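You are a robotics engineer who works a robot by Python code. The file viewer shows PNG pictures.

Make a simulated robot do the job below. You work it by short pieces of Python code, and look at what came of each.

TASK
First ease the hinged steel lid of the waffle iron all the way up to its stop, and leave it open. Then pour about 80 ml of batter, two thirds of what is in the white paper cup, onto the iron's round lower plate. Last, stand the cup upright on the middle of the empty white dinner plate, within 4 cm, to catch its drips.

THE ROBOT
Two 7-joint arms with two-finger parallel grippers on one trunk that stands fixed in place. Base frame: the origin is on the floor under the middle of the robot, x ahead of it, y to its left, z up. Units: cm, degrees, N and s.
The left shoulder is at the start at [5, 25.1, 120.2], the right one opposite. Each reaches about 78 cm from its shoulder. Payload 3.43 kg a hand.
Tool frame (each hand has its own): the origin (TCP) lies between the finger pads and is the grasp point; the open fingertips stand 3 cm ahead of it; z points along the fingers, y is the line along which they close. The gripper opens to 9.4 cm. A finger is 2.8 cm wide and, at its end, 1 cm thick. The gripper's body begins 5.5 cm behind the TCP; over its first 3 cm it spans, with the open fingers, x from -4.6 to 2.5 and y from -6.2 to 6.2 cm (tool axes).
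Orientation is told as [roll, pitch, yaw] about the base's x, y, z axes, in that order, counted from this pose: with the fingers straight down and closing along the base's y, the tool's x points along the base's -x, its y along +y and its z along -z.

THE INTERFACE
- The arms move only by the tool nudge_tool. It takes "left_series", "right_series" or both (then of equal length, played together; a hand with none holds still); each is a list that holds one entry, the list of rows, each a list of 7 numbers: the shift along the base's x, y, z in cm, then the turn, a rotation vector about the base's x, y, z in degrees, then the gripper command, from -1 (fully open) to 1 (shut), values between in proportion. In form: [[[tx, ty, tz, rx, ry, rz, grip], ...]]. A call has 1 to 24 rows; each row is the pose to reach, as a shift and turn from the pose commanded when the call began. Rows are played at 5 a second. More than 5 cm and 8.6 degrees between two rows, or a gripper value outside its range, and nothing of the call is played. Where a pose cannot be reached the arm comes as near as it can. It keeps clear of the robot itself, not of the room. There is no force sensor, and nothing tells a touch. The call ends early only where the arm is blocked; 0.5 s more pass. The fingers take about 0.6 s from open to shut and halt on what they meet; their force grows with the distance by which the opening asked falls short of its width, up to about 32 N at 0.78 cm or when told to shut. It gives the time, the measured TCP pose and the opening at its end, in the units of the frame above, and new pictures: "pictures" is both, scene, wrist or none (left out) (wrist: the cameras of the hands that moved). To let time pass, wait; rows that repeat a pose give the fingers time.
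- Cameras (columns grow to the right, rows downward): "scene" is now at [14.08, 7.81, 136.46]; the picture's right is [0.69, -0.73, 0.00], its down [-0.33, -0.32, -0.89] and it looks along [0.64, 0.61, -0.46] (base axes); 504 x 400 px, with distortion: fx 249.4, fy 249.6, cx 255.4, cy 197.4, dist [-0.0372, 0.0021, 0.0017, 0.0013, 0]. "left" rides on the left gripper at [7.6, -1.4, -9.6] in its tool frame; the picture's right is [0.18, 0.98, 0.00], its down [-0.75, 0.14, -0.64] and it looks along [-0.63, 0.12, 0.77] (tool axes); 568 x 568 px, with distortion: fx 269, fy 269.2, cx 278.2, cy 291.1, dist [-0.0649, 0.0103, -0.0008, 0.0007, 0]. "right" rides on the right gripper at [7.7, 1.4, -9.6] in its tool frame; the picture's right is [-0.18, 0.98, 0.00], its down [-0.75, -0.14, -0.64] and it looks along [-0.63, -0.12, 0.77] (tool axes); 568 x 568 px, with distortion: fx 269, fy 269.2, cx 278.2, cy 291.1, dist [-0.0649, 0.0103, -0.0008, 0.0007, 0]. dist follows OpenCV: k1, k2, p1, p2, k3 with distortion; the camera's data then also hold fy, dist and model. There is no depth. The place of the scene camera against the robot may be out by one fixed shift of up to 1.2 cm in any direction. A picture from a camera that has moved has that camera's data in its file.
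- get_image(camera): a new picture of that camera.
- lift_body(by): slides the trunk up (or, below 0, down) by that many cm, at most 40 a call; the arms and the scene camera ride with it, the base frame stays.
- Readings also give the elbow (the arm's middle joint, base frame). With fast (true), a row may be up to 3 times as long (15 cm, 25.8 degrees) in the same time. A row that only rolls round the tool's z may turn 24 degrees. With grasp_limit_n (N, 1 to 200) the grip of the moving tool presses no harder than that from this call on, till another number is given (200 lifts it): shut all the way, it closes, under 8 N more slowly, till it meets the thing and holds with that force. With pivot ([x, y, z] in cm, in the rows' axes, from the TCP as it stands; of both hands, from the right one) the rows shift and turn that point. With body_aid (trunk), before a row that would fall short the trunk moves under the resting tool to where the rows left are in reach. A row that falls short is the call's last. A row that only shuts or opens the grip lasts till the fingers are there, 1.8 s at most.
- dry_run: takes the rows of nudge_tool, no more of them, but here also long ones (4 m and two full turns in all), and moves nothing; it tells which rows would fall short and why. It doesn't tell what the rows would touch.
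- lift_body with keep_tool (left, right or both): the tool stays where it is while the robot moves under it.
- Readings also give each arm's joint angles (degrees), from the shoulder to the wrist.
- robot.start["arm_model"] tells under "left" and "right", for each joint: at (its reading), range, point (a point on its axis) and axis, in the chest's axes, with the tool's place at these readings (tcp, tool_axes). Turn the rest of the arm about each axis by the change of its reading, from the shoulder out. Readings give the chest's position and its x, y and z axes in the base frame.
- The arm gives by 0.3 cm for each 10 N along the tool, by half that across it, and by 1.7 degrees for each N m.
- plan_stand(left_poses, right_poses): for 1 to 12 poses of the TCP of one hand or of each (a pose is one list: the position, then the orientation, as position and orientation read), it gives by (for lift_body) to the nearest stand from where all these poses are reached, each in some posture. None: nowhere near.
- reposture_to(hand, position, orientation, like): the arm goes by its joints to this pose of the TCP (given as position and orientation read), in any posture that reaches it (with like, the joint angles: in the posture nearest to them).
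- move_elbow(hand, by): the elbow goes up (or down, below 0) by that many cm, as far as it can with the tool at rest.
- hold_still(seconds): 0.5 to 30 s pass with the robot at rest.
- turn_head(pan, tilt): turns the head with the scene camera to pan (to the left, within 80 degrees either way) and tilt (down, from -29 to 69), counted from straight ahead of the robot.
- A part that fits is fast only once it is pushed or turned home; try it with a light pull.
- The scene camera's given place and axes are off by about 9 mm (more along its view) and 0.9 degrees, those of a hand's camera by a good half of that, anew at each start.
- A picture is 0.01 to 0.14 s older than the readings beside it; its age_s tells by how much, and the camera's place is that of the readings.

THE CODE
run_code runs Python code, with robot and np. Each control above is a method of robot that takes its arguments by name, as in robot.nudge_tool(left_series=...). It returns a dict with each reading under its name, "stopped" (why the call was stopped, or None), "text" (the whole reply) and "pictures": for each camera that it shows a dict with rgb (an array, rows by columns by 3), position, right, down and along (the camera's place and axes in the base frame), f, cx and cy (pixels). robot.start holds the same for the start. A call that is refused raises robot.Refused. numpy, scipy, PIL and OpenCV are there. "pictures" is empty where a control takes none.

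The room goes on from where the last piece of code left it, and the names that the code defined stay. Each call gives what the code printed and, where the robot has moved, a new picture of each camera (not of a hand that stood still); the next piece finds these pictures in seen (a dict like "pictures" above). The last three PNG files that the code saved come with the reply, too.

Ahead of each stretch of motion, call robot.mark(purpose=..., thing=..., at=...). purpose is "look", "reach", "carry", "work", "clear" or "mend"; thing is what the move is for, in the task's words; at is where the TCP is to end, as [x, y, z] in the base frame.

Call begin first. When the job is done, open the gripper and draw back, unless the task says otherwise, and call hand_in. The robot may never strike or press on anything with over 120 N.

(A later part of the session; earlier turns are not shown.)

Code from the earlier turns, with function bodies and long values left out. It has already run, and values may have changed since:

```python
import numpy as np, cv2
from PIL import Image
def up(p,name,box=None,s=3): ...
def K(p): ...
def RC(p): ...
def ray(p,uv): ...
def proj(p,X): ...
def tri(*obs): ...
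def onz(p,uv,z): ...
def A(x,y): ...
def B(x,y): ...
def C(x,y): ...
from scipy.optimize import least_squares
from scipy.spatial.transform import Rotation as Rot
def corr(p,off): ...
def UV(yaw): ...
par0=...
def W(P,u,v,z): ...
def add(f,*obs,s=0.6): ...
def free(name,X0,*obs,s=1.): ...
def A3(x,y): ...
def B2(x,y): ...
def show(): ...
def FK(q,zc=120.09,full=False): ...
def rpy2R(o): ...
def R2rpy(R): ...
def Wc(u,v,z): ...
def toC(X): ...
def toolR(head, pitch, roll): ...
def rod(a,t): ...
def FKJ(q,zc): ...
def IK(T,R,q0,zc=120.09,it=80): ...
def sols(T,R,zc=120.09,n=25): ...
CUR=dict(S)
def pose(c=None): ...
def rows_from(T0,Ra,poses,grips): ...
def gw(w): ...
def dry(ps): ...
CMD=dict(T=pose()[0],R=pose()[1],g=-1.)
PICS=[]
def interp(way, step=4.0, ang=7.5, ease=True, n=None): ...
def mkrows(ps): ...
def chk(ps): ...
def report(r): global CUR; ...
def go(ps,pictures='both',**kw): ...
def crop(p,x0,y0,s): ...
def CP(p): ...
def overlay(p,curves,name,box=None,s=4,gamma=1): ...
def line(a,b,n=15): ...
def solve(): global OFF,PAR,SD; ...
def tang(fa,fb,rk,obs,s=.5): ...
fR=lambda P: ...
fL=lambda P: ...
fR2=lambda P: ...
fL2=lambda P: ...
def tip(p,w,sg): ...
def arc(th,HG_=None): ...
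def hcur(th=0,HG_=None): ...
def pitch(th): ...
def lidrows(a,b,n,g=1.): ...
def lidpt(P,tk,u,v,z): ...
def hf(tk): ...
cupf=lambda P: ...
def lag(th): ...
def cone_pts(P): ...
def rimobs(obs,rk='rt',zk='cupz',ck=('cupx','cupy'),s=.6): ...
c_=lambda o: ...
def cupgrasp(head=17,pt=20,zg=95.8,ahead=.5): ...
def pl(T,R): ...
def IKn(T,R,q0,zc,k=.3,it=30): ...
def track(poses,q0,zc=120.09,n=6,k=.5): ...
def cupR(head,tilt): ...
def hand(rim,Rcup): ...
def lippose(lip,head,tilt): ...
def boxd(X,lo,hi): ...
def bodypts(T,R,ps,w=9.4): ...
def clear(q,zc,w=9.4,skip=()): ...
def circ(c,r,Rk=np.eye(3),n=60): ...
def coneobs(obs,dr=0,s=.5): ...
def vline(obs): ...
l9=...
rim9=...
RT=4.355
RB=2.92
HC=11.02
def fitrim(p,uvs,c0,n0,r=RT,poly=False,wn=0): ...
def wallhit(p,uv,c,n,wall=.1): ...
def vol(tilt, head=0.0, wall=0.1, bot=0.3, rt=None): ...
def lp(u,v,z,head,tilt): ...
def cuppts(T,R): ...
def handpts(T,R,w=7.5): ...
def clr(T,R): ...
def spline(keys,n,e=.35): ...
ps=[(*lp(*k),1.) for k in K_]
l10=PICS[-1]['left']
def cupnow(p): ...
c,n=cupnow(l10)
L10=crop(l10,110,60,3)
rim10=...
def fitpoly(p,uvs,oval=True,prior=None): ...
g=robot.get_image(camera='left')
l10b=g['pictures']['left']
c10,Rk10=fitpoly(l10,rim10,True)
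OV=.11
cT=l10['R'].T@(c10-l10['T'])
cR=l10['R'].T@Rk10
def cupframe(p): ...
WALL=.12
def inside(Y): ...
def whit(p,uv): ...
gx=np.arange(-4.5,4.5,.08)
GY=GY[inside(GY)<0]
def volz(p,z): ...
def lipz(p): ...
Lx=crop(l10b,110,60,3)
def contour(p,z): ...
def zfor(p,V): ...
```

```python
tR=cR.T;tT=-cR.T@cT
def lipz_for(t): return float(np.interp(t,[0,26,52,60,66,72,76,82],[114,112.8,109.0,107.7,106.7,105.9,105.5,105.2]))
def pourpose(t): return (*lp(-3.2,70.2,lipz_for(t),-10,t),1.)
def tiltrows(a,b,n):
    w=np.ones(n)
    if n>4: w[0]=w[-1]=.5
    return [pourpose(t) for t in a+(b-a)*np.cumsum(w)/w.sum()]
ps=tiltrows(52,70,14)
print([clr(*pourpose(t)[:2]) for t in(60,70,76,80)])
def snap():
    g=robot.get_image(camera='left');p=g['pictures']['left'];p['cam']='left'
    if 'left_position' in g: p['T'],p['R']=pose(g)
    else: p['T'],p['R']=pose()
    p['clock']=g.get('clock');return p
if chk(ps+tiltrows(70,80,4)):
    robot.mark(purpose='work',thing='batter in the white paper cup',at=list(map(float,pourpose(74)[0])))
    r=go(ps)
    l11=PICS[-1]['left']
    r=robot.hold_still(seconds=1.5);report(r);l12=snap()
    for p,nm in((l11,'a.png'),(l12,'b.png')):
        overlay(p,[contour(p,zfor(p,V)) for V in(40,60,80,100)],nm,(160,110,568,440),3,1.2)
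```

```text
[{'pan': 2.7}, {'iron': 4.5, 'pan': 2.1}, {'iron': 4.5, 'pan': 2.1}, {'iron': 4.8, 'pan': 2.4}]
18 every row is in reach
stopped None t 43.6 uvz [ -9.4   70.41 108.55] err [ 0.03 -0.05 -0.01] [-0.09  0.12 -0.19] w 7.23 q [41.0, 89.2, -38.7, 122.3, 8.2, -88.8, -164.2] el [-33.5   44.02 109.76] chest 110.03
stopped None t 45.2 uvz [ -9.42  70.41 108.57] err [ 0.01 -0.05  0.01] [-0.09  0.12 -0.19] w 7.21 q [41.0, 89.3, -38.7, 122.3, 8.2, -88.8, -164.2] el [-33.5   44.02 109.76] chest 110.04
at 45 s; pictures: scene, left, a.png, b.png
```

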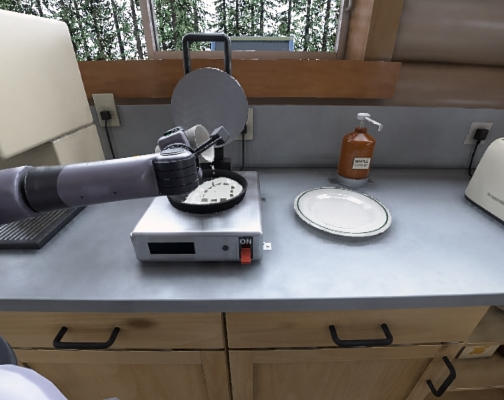

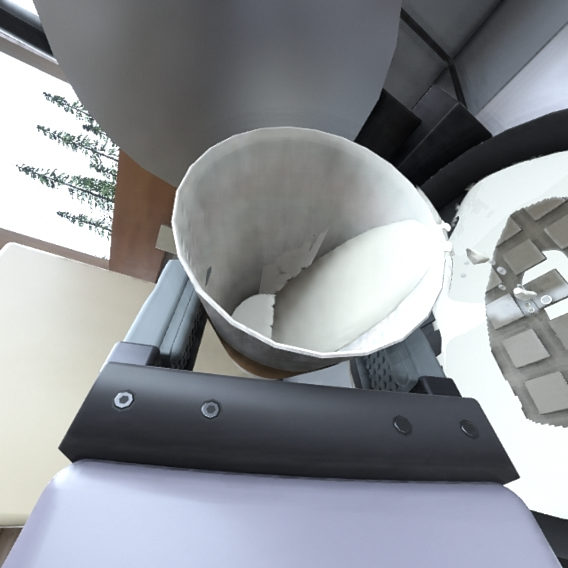

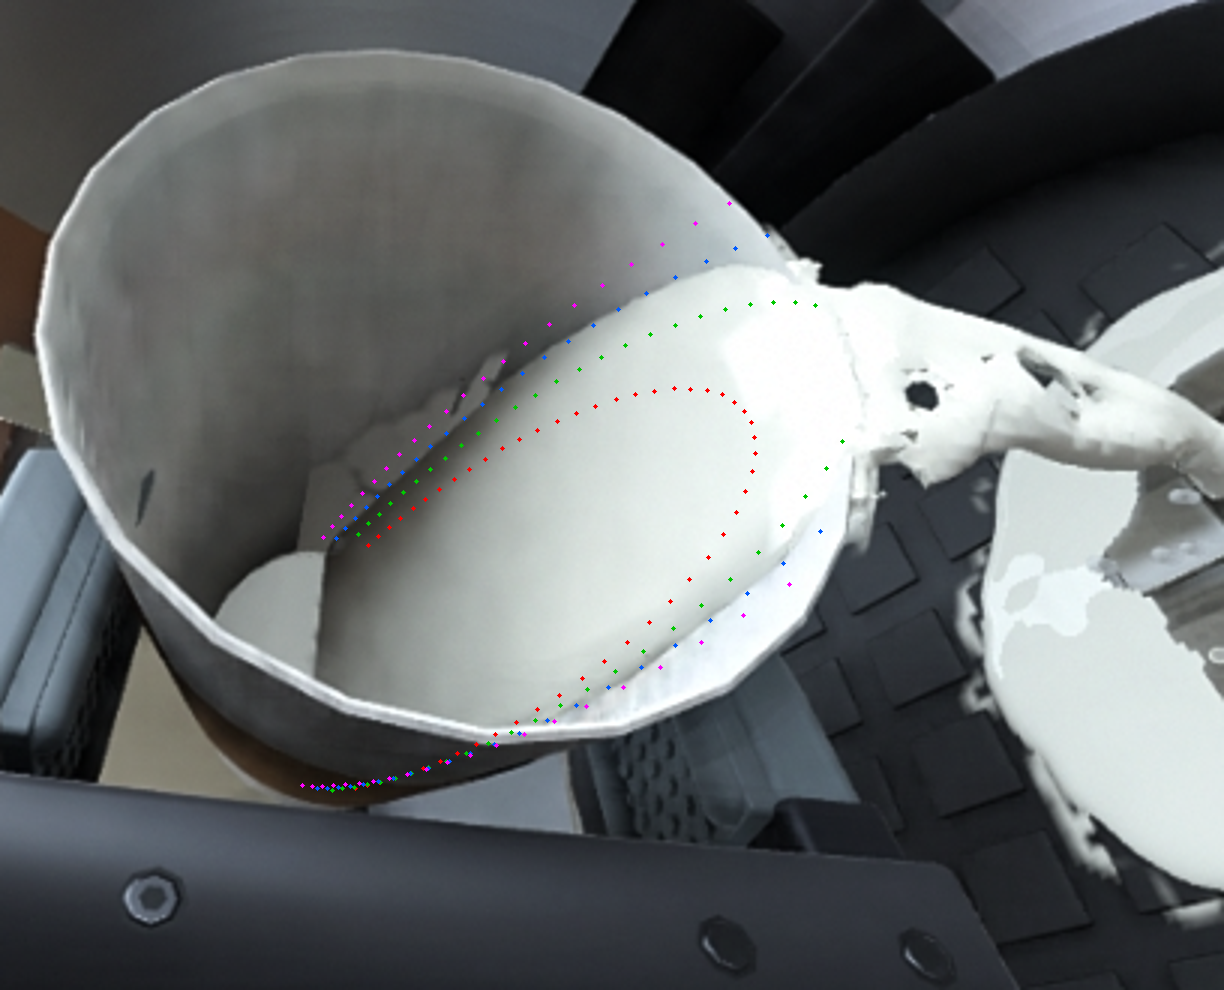

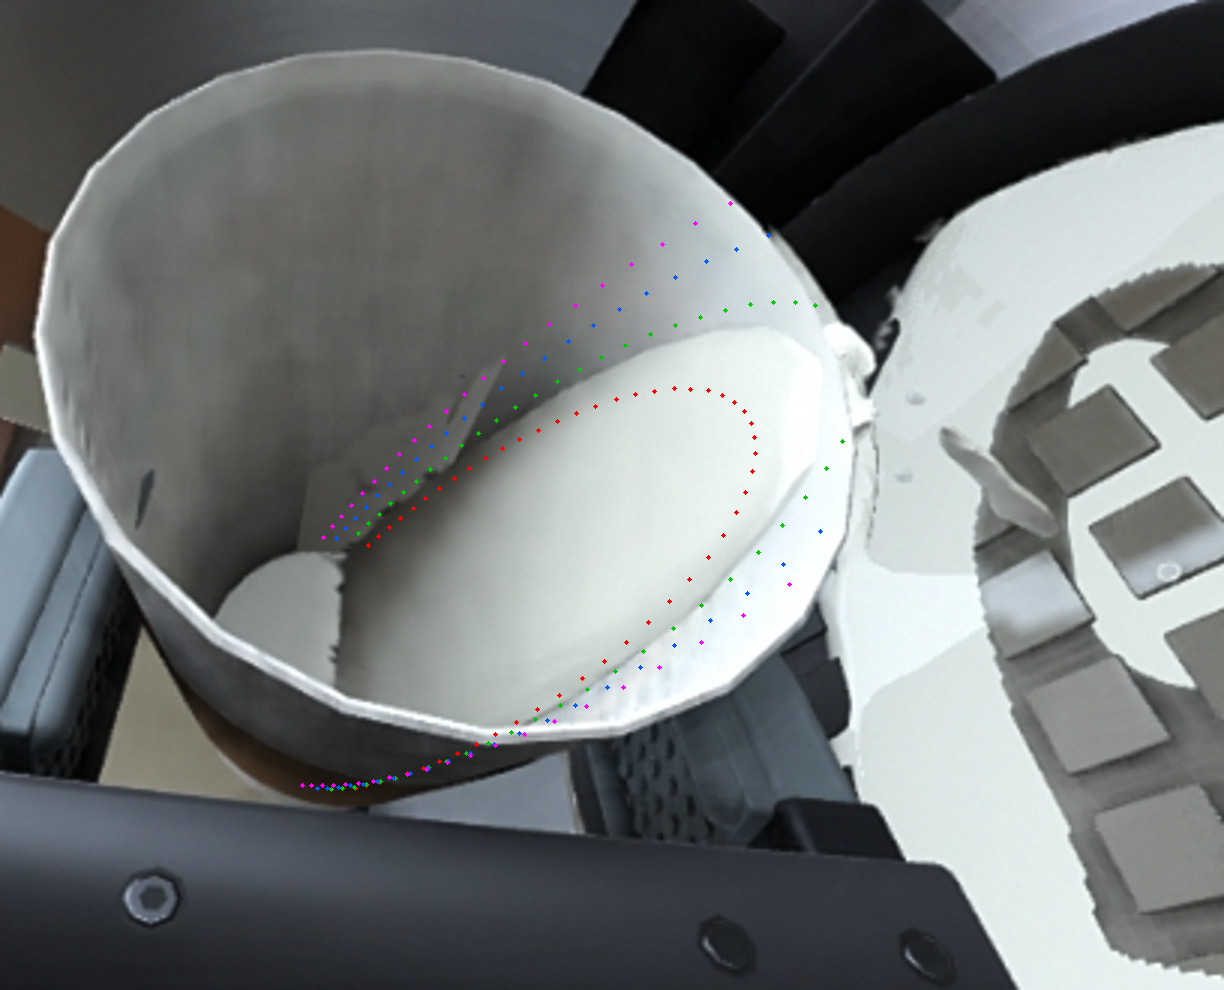

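```python
l13=snap();print(l13['clock'])
overlay(l13,[contour(l13,zfor(l13,V)) for V in(40,50,60)],'a.png',(160,110,568,440),3,1.4)
g=robot.get_image(camera='scene');up(g['pictures']['scene'],'b.png',(130,100,280,240),7)
print('tilt',np.degrees(np.arccos(cupframe(l13)[1][2,2])),'lip',toC(lipz(l13)),'zero head',volz(l13,lipz(l13)[2]))
Lx=crop(l12,160,110,3)
for a in[(345,560),(450,465),(560,388),(650,348),(750,327),(805,345),(822,400),(812,465),(730,565),(640,660)]:
    X,Y=whit(l12,Lx(*a)[1]);print(a,toC(X),round(volz(l12,X[2]),1))
```

```text
None
tilt 70.09975309001294 lip [ -3.27  70.14 106.38] zero head 55.77369600000001
(345, 560) [-14.12  74.49 106.51] 63.0
(450, 465) [-10.2   74.33 106.3 ] 51.0
(560, 388) [ -7.05  73.43 106.37] 55.3
(650, 348) [ -5.32  72.59 106.36] 54.6
(750, 327) [ -3.96  71.54 106.35] 54.2
(805, 345) [ -3.51  70.72 106.34] 53.3
(822, 400) [ -3.63  69.94 106.32] 52.3
(812, 465) [ -4.01  69.26 106.37] 55.0
(730, 565) [ -5.33  68.8  106.33] 52.6
(640, 660) [ -6.69  68.17 106.59] 68.4
at 50 s; pictures: a.png, b.png
```

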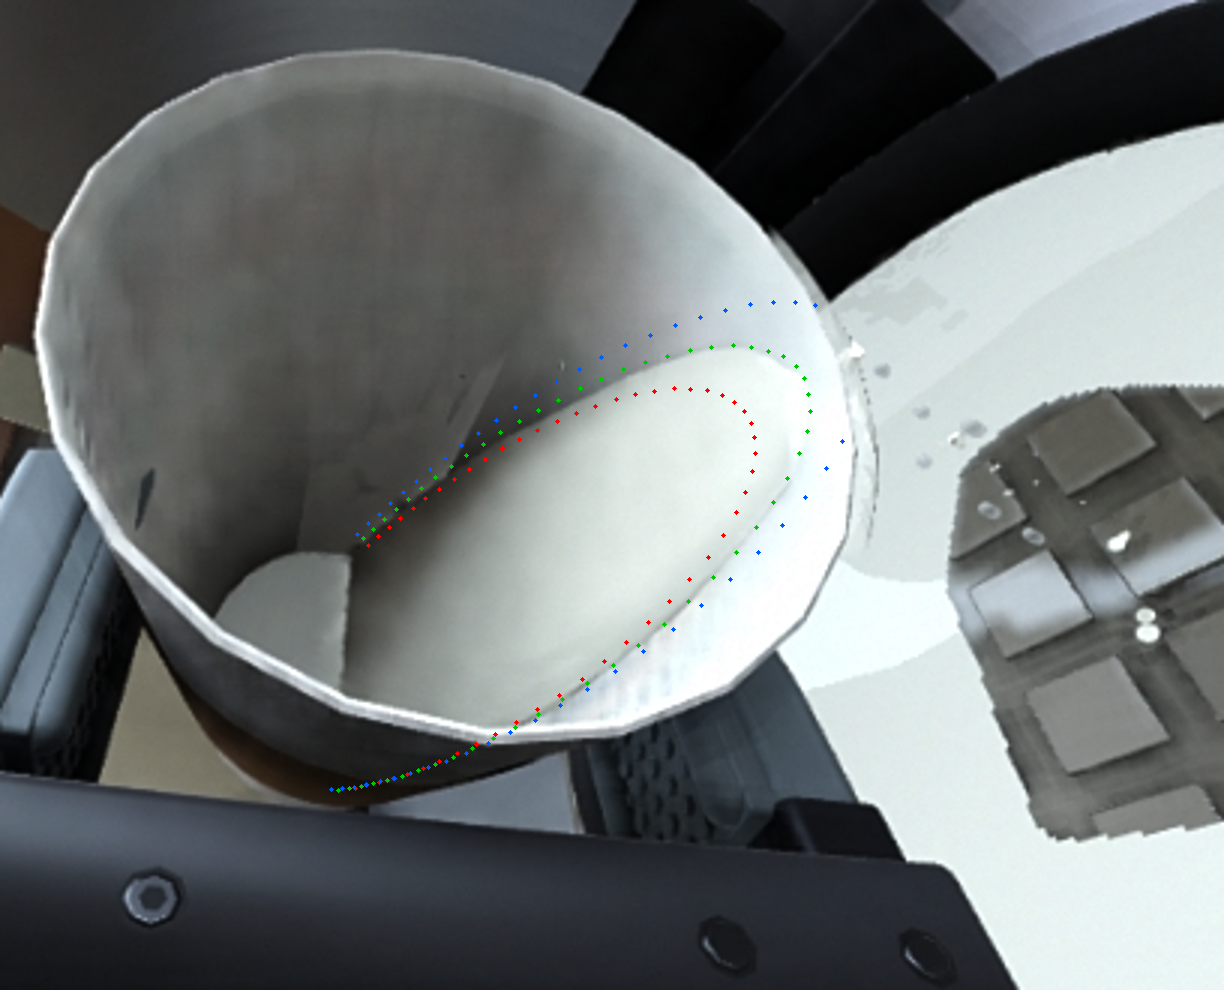

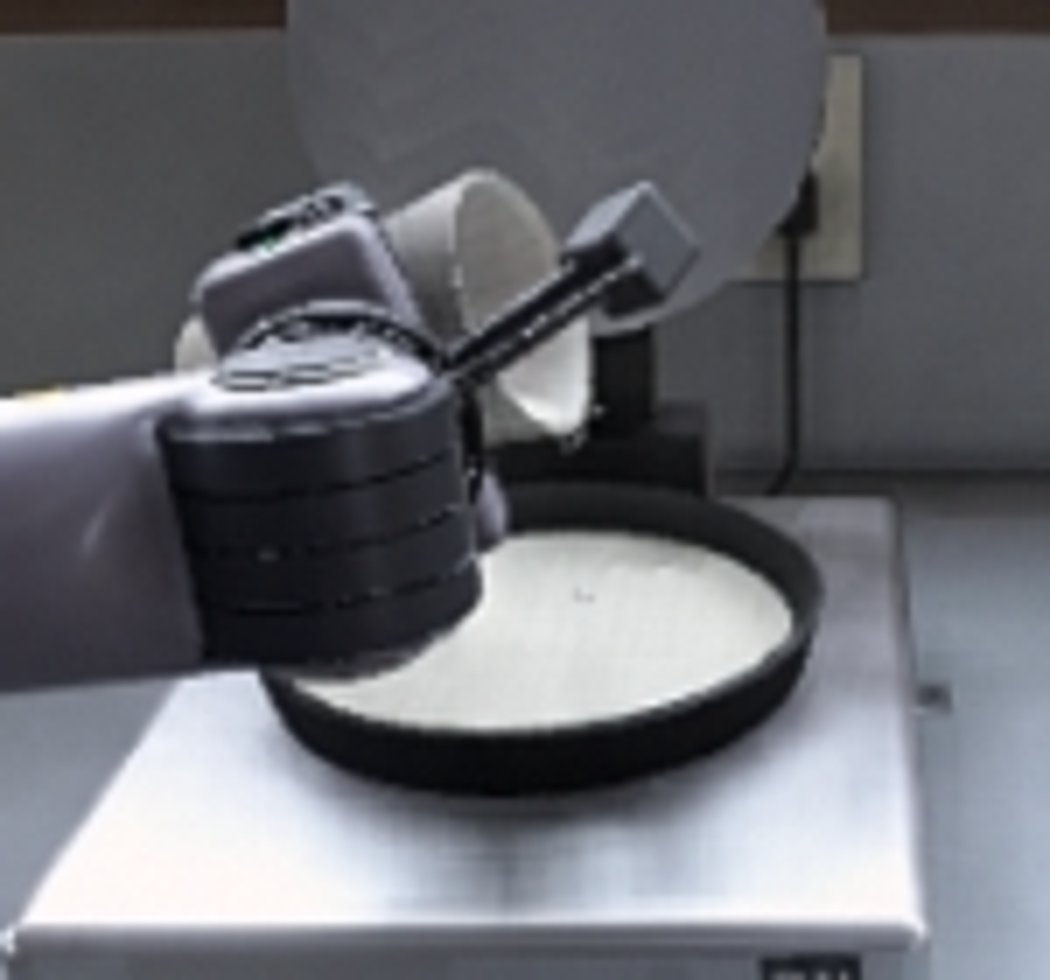

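```python
ps=tiltrows(70,73,3)
r=go(ps,pictures='none')
r=robot.hold_still(seconds=2.0);report(r);l14=snap()
overlay(l14,[contour(l14,zfor(l14,V)) for V in(25,33,40)],'a.png',(160,110,568,440),3,1.4)
print('tilt',np.degrees(np.arccos(cupframe(l14)[1][2,2])),'lip',toC(lipz(l14)),'zero head',volz(l14,lipz(l14)[2]))
```

```text
stopped None t 50.4 uvz [ -9.37  70.58 108.57] err [-0.07  0.14  0.06] [-0.01 -0.34 -0.14] w 7.21 q [40.7, 88.6, -39.0, 122.2, 6.4, -89.3, -166.3] el [-33.38  43.78 109.41] chest 110.04
stopped None t 52.4 uvz [ -9.36  70.57 108.55] err [-0.06  0.13  0.04] [-0.01 -0.34 -0.14] w 7.21 q [40.7, 88.6, -39.0, 122.2, 6.4, -89.3, -166.3] el [-33.38  43.78 109.41] chest 110.04
tilt 72.66537929306084 lip [ -3.31  70.33 106.09] zero head 40.352768000000005
at 53 s; pictures: scene, a.png
```

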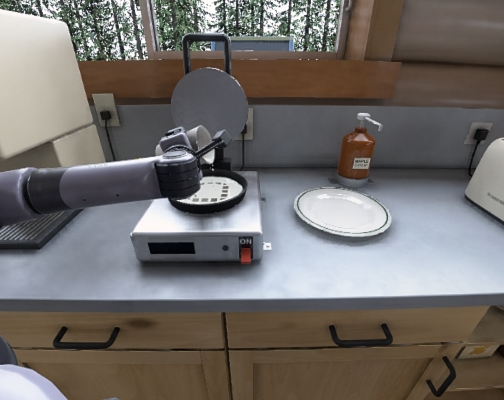

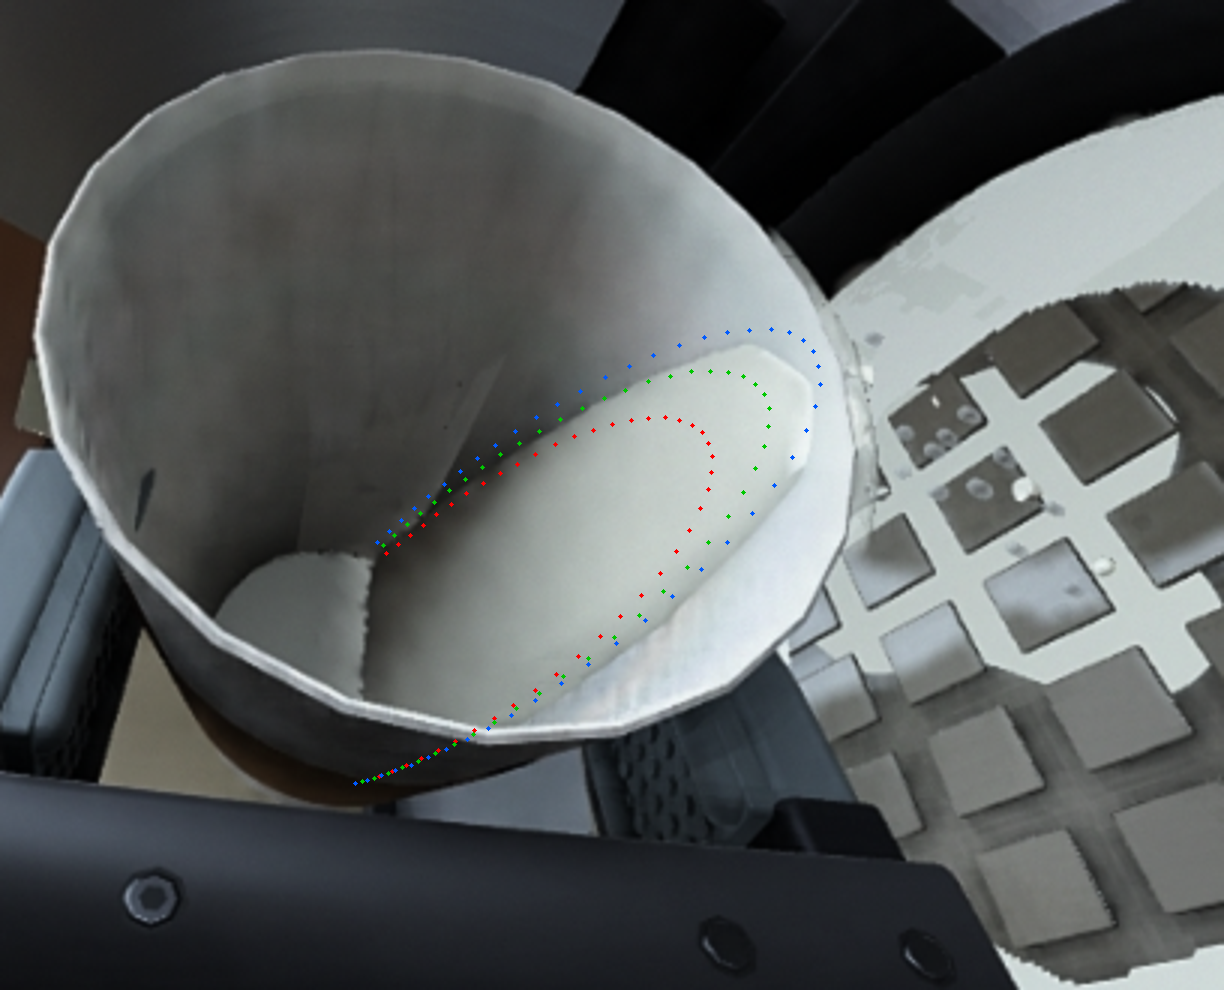

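```python
K_=spline([[-3.2,70.2,lipz_for(73),-10,73],[-3.2,70.2,109.2,-10,52],[-2.6,70.2,112.3,-11,26],[-1.0,70.2,113.6,-14,0]],15)
ps=[(*lp(*k),1.) for k in K_]
print([min(clr(a,b).values(),default=9) for a,b,c in ps])
if chk(ps):
    robot.mark(purpose='work',thing='batter in the white paper cup',at=list(map(float,ps[-1][0])))
    r=go(ps)
    l15=PICS[-1]['left']
    overlay(l15,[contour(l15,zfor(l15,V)) for V in(30,40,50)],'a.png',(190,230,370,370),7,1.)
    up(l15,'b.png',(110,60,510,420),3)
```

```text
[2.2, 2.4, 2.7, 3.1, 3.4, 3.6, 3.5, 3.4, 3.3, 3.1, 2.9, 2.8, 2.8, 2.7, 2.7]
15 every row is in reach
stopped None t 58.4 uvz [ -5.53  70.44 108.6 ] err [-0.1  -0.01 -0.01] [-0.37 -0.   -0.22] w 7.2 q [48.7, 97.9, -40.5, 119.7, 37.5, -60.4, -109.7] el [-36.25  41.47 112.98] chest 110.04
at 58 s; pictures: scene, left, a.png, b.png
```

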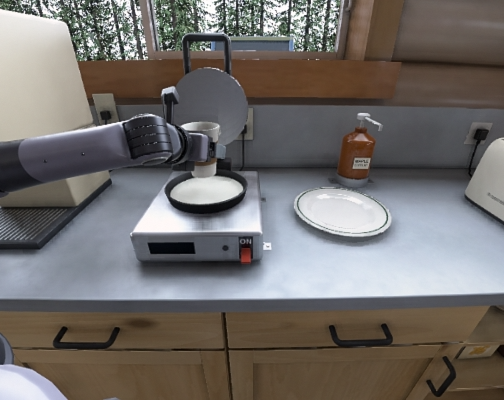

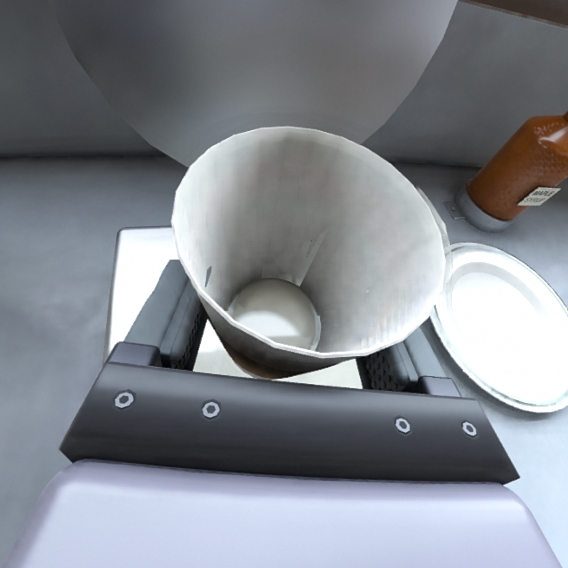

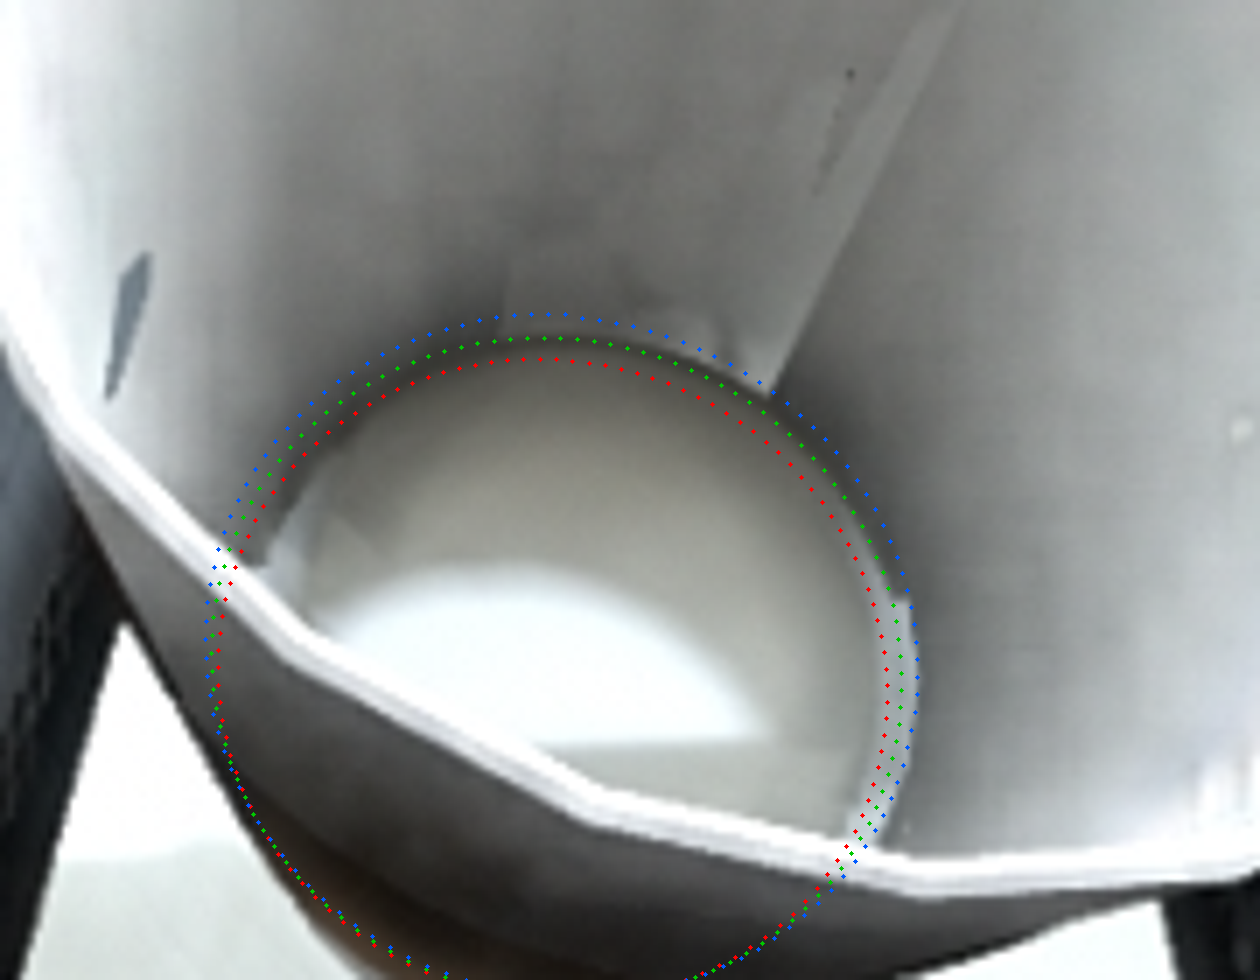

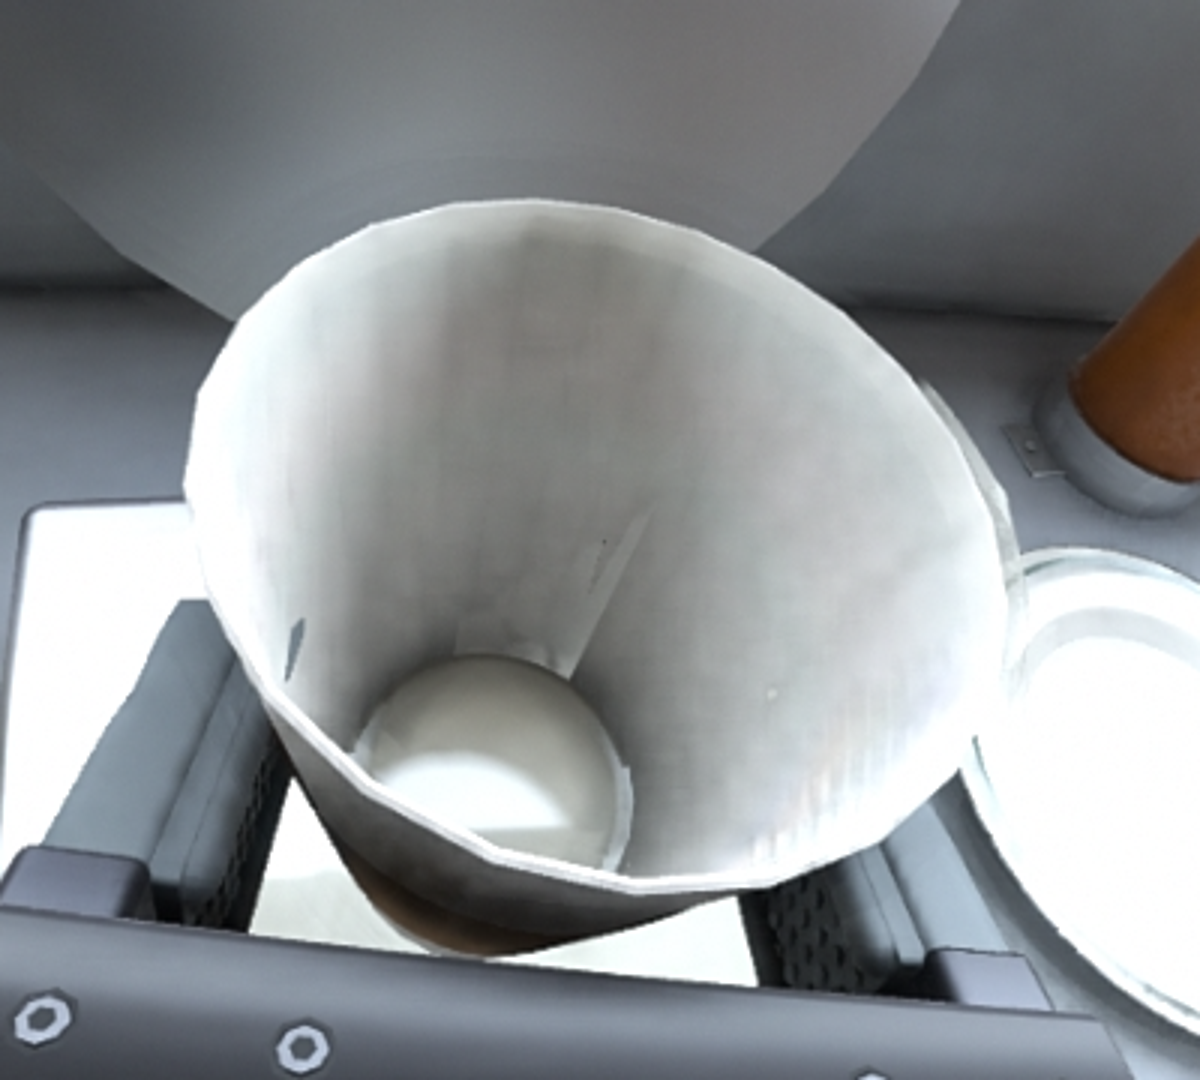

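```python
s15=PICS[-1]['scene']
up(l15,'a.png',(400,220,568,430),5)
im=s15['rgb'][175:250,285:400].astype(float);im=np.clip((im-150)*3,0,255).astype(np.uint8);Image.fromarray(im).resize((1150,750),Image.BICUBIC).save('b.png')
PL=np.array([PAR['plx'],PAR['ply'],0]);print(toC(PL),PAR['dz'],PAR['dr'])
overlay(l15,[circ(PL+[0,0,PAR['dz']],PAR['dr']),circ(PL+[0,0,90.5],7.5),[PL+[0,0,90.5]]],'c.png',(400,220,568,430),5,3.)
```

```text
[29.41 72.62  0.  ] 91.9183732453494 12.352963918769017
at 58 s; pictures: a.png, b.png, c.png
```

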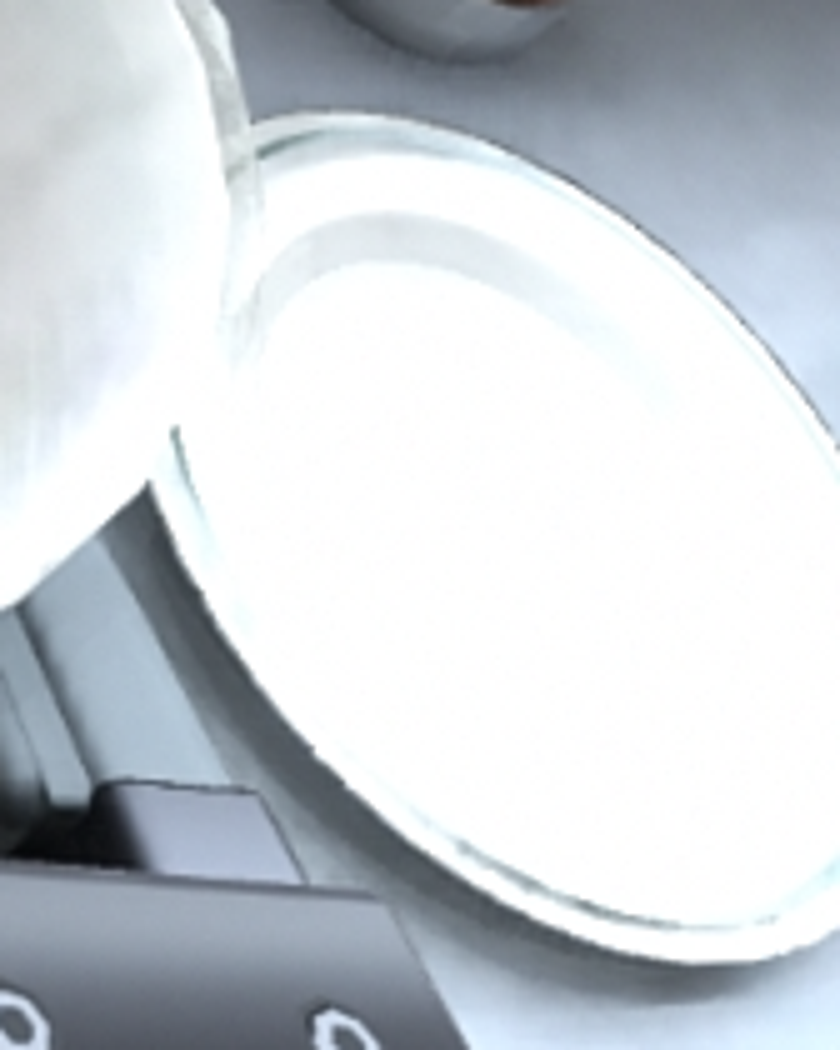

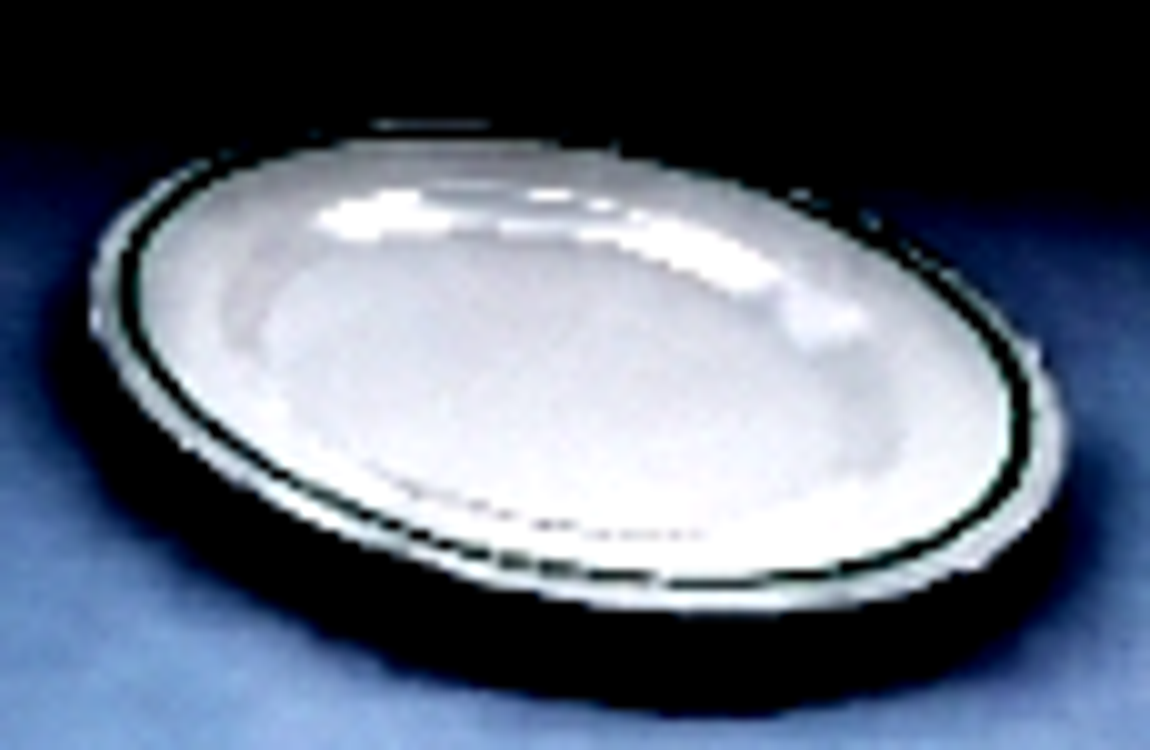

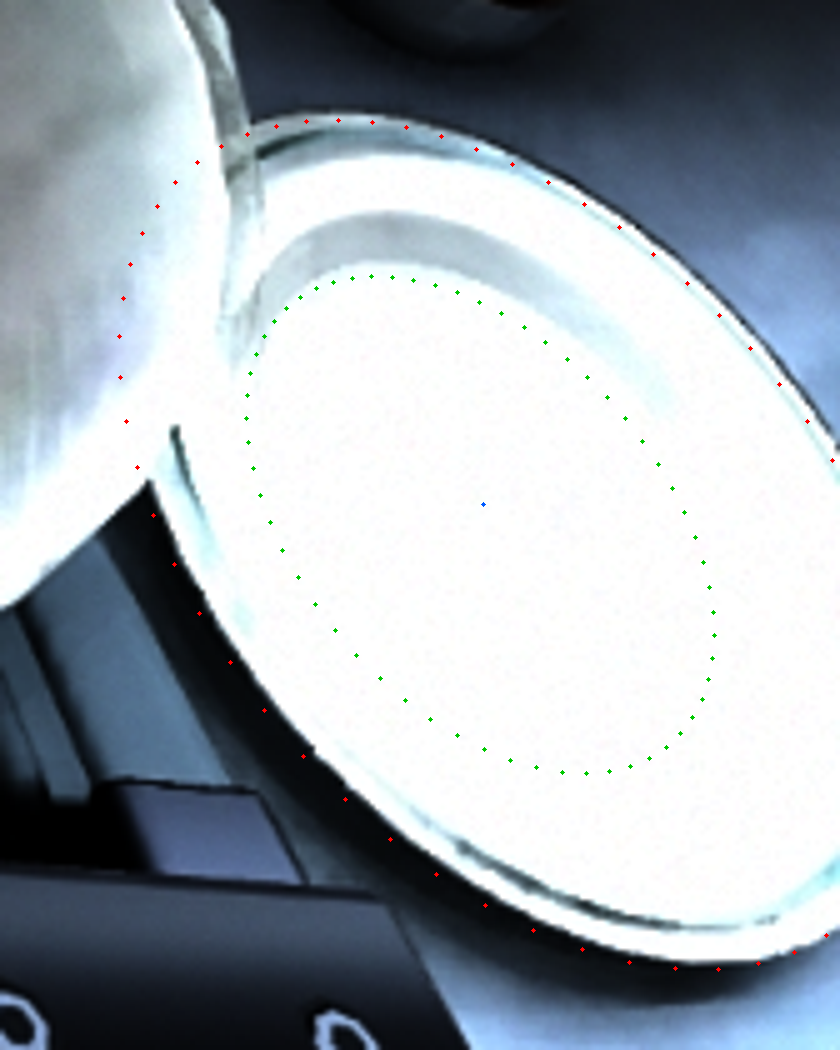

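```python
L15=crop(l15,400,220,5);S15=crop(s15,285,175,10)
rimobs([L15(335,112),L15(480,140),L15(640,228),L15(780,366),L15(175,543),L15(280,712),L15(440,857),L15(600,944),L15(720,964),L15(830,930),S15(88,295),S15(1068,430),S15(740,614),S15(400,558),S15(180,447),S15(980,570)],'dr','dz',('plx','ply'),s=.7)
par0.update(wr=7.5,wz=90.5)
rimobs([L15(275,312),L15(320,274),L15(390,260),L15(480,281),L15(560,327),L15(620,382),S15(265,335),S15(310,270),S15(440,235),S15(650,258),S15(790,335),S15(835,420),A(872,475),A(900,442),A(980,432),A(1070,462),A(1107,510)],'wr','wz',('plx','ply'),s=1.)
r=solve();PL=np.array([PAR['plx'],PAR['ply'],0]);print(toC(PL),{k:(round(PAR[k],2),round(SD[k],2)) for k in('dz','dr','wr','wz','zc','cupz')})
def cp_(u,v,z,head): return hand(Wc(u,v,z),cupR(head,0))
c0=toC(CMD['T']-(CMD['R']@tR.T)@tT);print(c0)
pu,pv=toC(PL)[:2]
HP=-24
K_=spline([[*c0,-14,0],[10,71.6,113.2,-19,0],[23,pv,110,-23,0],[pu,pv,104.6,HP,0]],15)
ps=[(*cp_(*k[:4]),1.) for k in K_]
print([clr(a,b) for a,b,c in ps])
chk(ps+[(*cp_(pu,pv,101.3,HP),1.)])
q=np.array(CUR['left_joint angles'])
for a,b,c in ps[::2]+[(*cp_(pu,pv,101.3,HP),1.)]:
    q,e,p_=IK(a,b,q,110.05);print(q.round(0),toC(p_[3]).round(0),{k:v for k,v in clear(q,110.05,7.2)[0].items() if v<6})
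```

```text
[29.6  72.73  0.  ] {'dz': (np.float64(92.06), np.float64(0.1)), 'dr': (np.float64(12.39), np.float64(0.05)), 'wr': (np.float64(7.7), np.float64(0.09)), 'wz': (np.float64(90.8), np.float64(0.14)), 'zc': (np.float64(89.98), np.float64(0.1)), 'cupz': (np.float64(100.98), np.float64(0.05))}
[ -5.23  71.25 113.6 ]
[{'pan': 2.7}, {'pan': 2.7}, {'pan': 2.7}, {'iron': 5.0, 'pan': 2.6}, {'iron': 4.9, 'pan': 2.5}, {'iron': 4.7, 'pan': 2.6}, {'iron': 4.7, 'pan': 4.6}, {}, {}, {}, {}, {}, {}, {'counter': 4.2}, {'counter': 3.6}]
16 every row is in reach
[  49.   96.  -40.  120.   37.  -62. -110.] [-35.  42. 112.] {'lid': 5.8}
[  49.   84.  -36.  117.   33.  -70. -116.] [-32.  45. 109.] {'lid': 5.7}
[  54.   68.  -36.  112.   26.  -77. -122.] [-26.  48. 104.] {'lid': 5.4, 'iron': 5.2}
[  59.   56.  -39.  105.   20.  -79. -126.] [-20.  50. 102.] {'lid': 5.8, 'iron': 1.4}
[  63.   46.  -43.   95.   15.  -76. -127.] [-14.  50. 102.] {'iron': 0.2, 'pan': 5.2, 'counter': 5.6}
[  65.   37.  -47.   85.   11.  -72. -126.] [-10.  49. 101.] {'iron': 0.2, 'pan': 5.0, 'counter': 5.1}
[  65.   30.  -50.   75.    6.  -67. -124.] [ -6.  48. 100.] {'iron': 0.7, 'pan': 4.8, 'counter': 4.3}
[  65.   26.  -51.   70.    4.  -64. -122.] [ -5.  48. 100.] {'iron': 0.5, 'pan': 5.1, 'counter': 3.9}
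[  62.   26.  -52.   69.    1.  -61. -119.] [-5. 47. 98.] {'iron': -0.8, 'pan': 4.8, 'counter': 2.5}
at 58 s; pictures: scene
```

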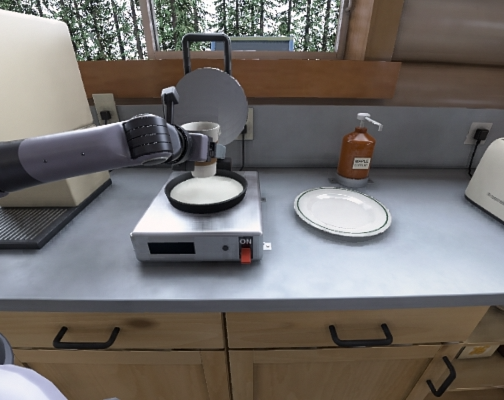

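```python
WZ=90.7
robot.mark(purpose='carry',thing='white paper cup',at=list(map(float,cp_(pu,pv,WZ+HC,HP)[0])))
r=robot.lift_body(by=10,keep_tool='left');report(r);print(r['text'][:200])
T_,R_=pose()
chk(ps+[(*cp_(pu,pv,101.3,HP),1.)])
q=np.array(CUR['left_joint angles']);zc=CUR['chest position'][2]
for a,b,c in ps[::2]+[(*cp_(pu,pv,101.3,HP),1.)]:
    q,e,p_=IK(a,b,q,zc);print(q.round(0),toC(p_[3]).round(0),{k:v for k,v in clear(q,zc,7.2)[0].items() if v<7})
```

```text
stopped None t 60.4 uvz [ -5.5   70.44 108.57] err [-0.07 -0.01 -0.04] [-0.23  0.12 -0.15] w 7.2 q [43.9, 96.5, -56.0, 120.1, 16.4, -54.2, -90.5] el [-35.68  41.97 122.02] chest 120.03
clock: 60.4
left_position: [45.92, 53.7, 108.57]
left_orientation: [-0.8, 67.8, -150.0]
left_grip_width: 7.2
left_joint angles: [43.9, 96.5, -56.0, 120.1, 16.4, -54.2, -90.5]
left_elbow: [4.45, 54.91,
16 every row is in reach
[ 44.  95. -55. 120.  16. -55. -91.] [-35.  42. 122.] {'lid': 5.8, 'pan': 6.6}
[ 45.  86. -53. 118.  16. -61. -97.] [-33.  45. 118.] {'lid': 5.7, 'pan': 6.5}
[  49.   72.  -51.  112.   15.  -66. -105.] [-28.  47. 114.] {'lid': 5.4, 'pan': 6.4}
[  53.   60.  -52.  105.   12.  -69. -110.] [-22.  49. 111.] {'lid': 5.8, 'pan': 6.1}
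[  56.   49.  -54.   94.    8.  -67. -112.] [-17.  49. 110.] {'pan': 6.7}
[  59.   39.  -56.   82.    5.  -63. -113.] [-12.  49. 109.] {'iron': 6.5}
[  60.   30.  -59.   70.   -0.  -58. -110.] [ -7.  47. 108.] {'iron': 5.4}
[  60.   26.  -59.   64.   -3.  -55. -109.] [ -5.  47. 107.] {'iron': 4.5}
[  58.   25.  -60.   59.   -6.  -51. -105.] [ -5.  46. 106.] {'iron': 2.7, 'pan': 6.4, 'counter': 4.2}
at 60 s; pictures: scene, right
```

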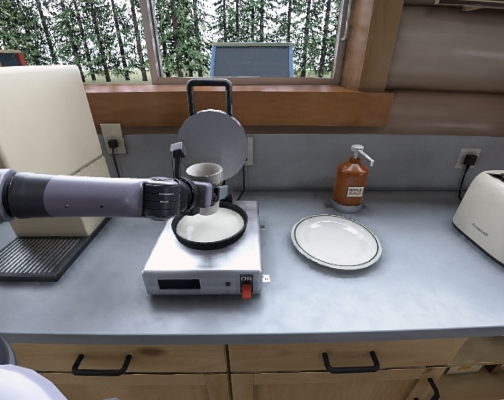

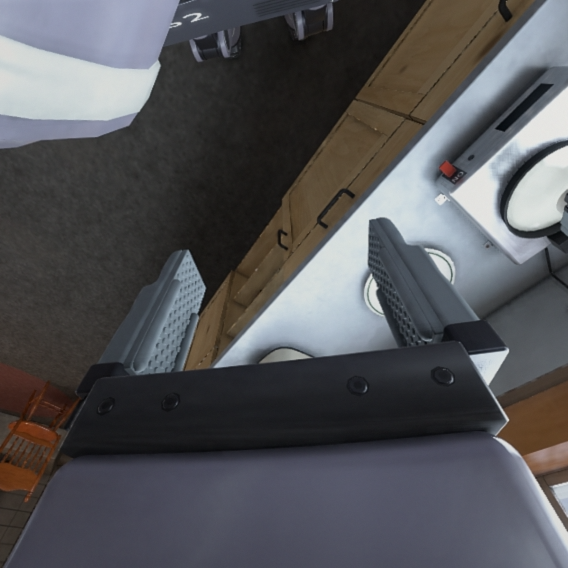

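```python
r=go(ps)
print(clear(np.array(CUR['left_joint angles']),CUR['chest position'][2],7.2)[0])
l16=PICS[-1]['left'];s16=PICS[-1]['scene']
c,Rk=cupframe(l16);print(toC(c),toC(Rk[:,2]))
overlay(l16,[circ(PL+[0,0,PAR['dz']],PAR['dr']),circ(PL+[0,0,PAR['wz']],PAR['wr']),circ(c,RT,Rk)],'a.png',(60,60,510,420),3,1.5)
overlay(s16,[circ(PL+[0,0,PAR['dz']],PAR['dr']),circ(c-HC*Rk[:,2],RB,Rk,20),circ(c,RT,Rk,20)],'b.png',(270,160,410,290),7)
```

```text
stopped None t 63.8 uvz [29.24 71.85 99.47] err [-0.02 -0.12 -0.14] [-0.1   0.15  0.14] w 7.2 q [60.8, 26.8, -62.1, 63.8, -1.7, -55.0, -106.9] el [ -5.37  47.36 107.69] chest 120.2
{'lid': 19.4, 'handle': 29.1, 'iron': 4.8, 'pan': 7.2, 'cm': 30.9, 'counter': 7.5, 'cup': 41.3, 'syrup': 11.4, 'hinge': 24.2}
[ 29.59  72.61 104.46] [0. 0. 1.]
at 64 s; pictures: scene, left, a.png, b.png
```

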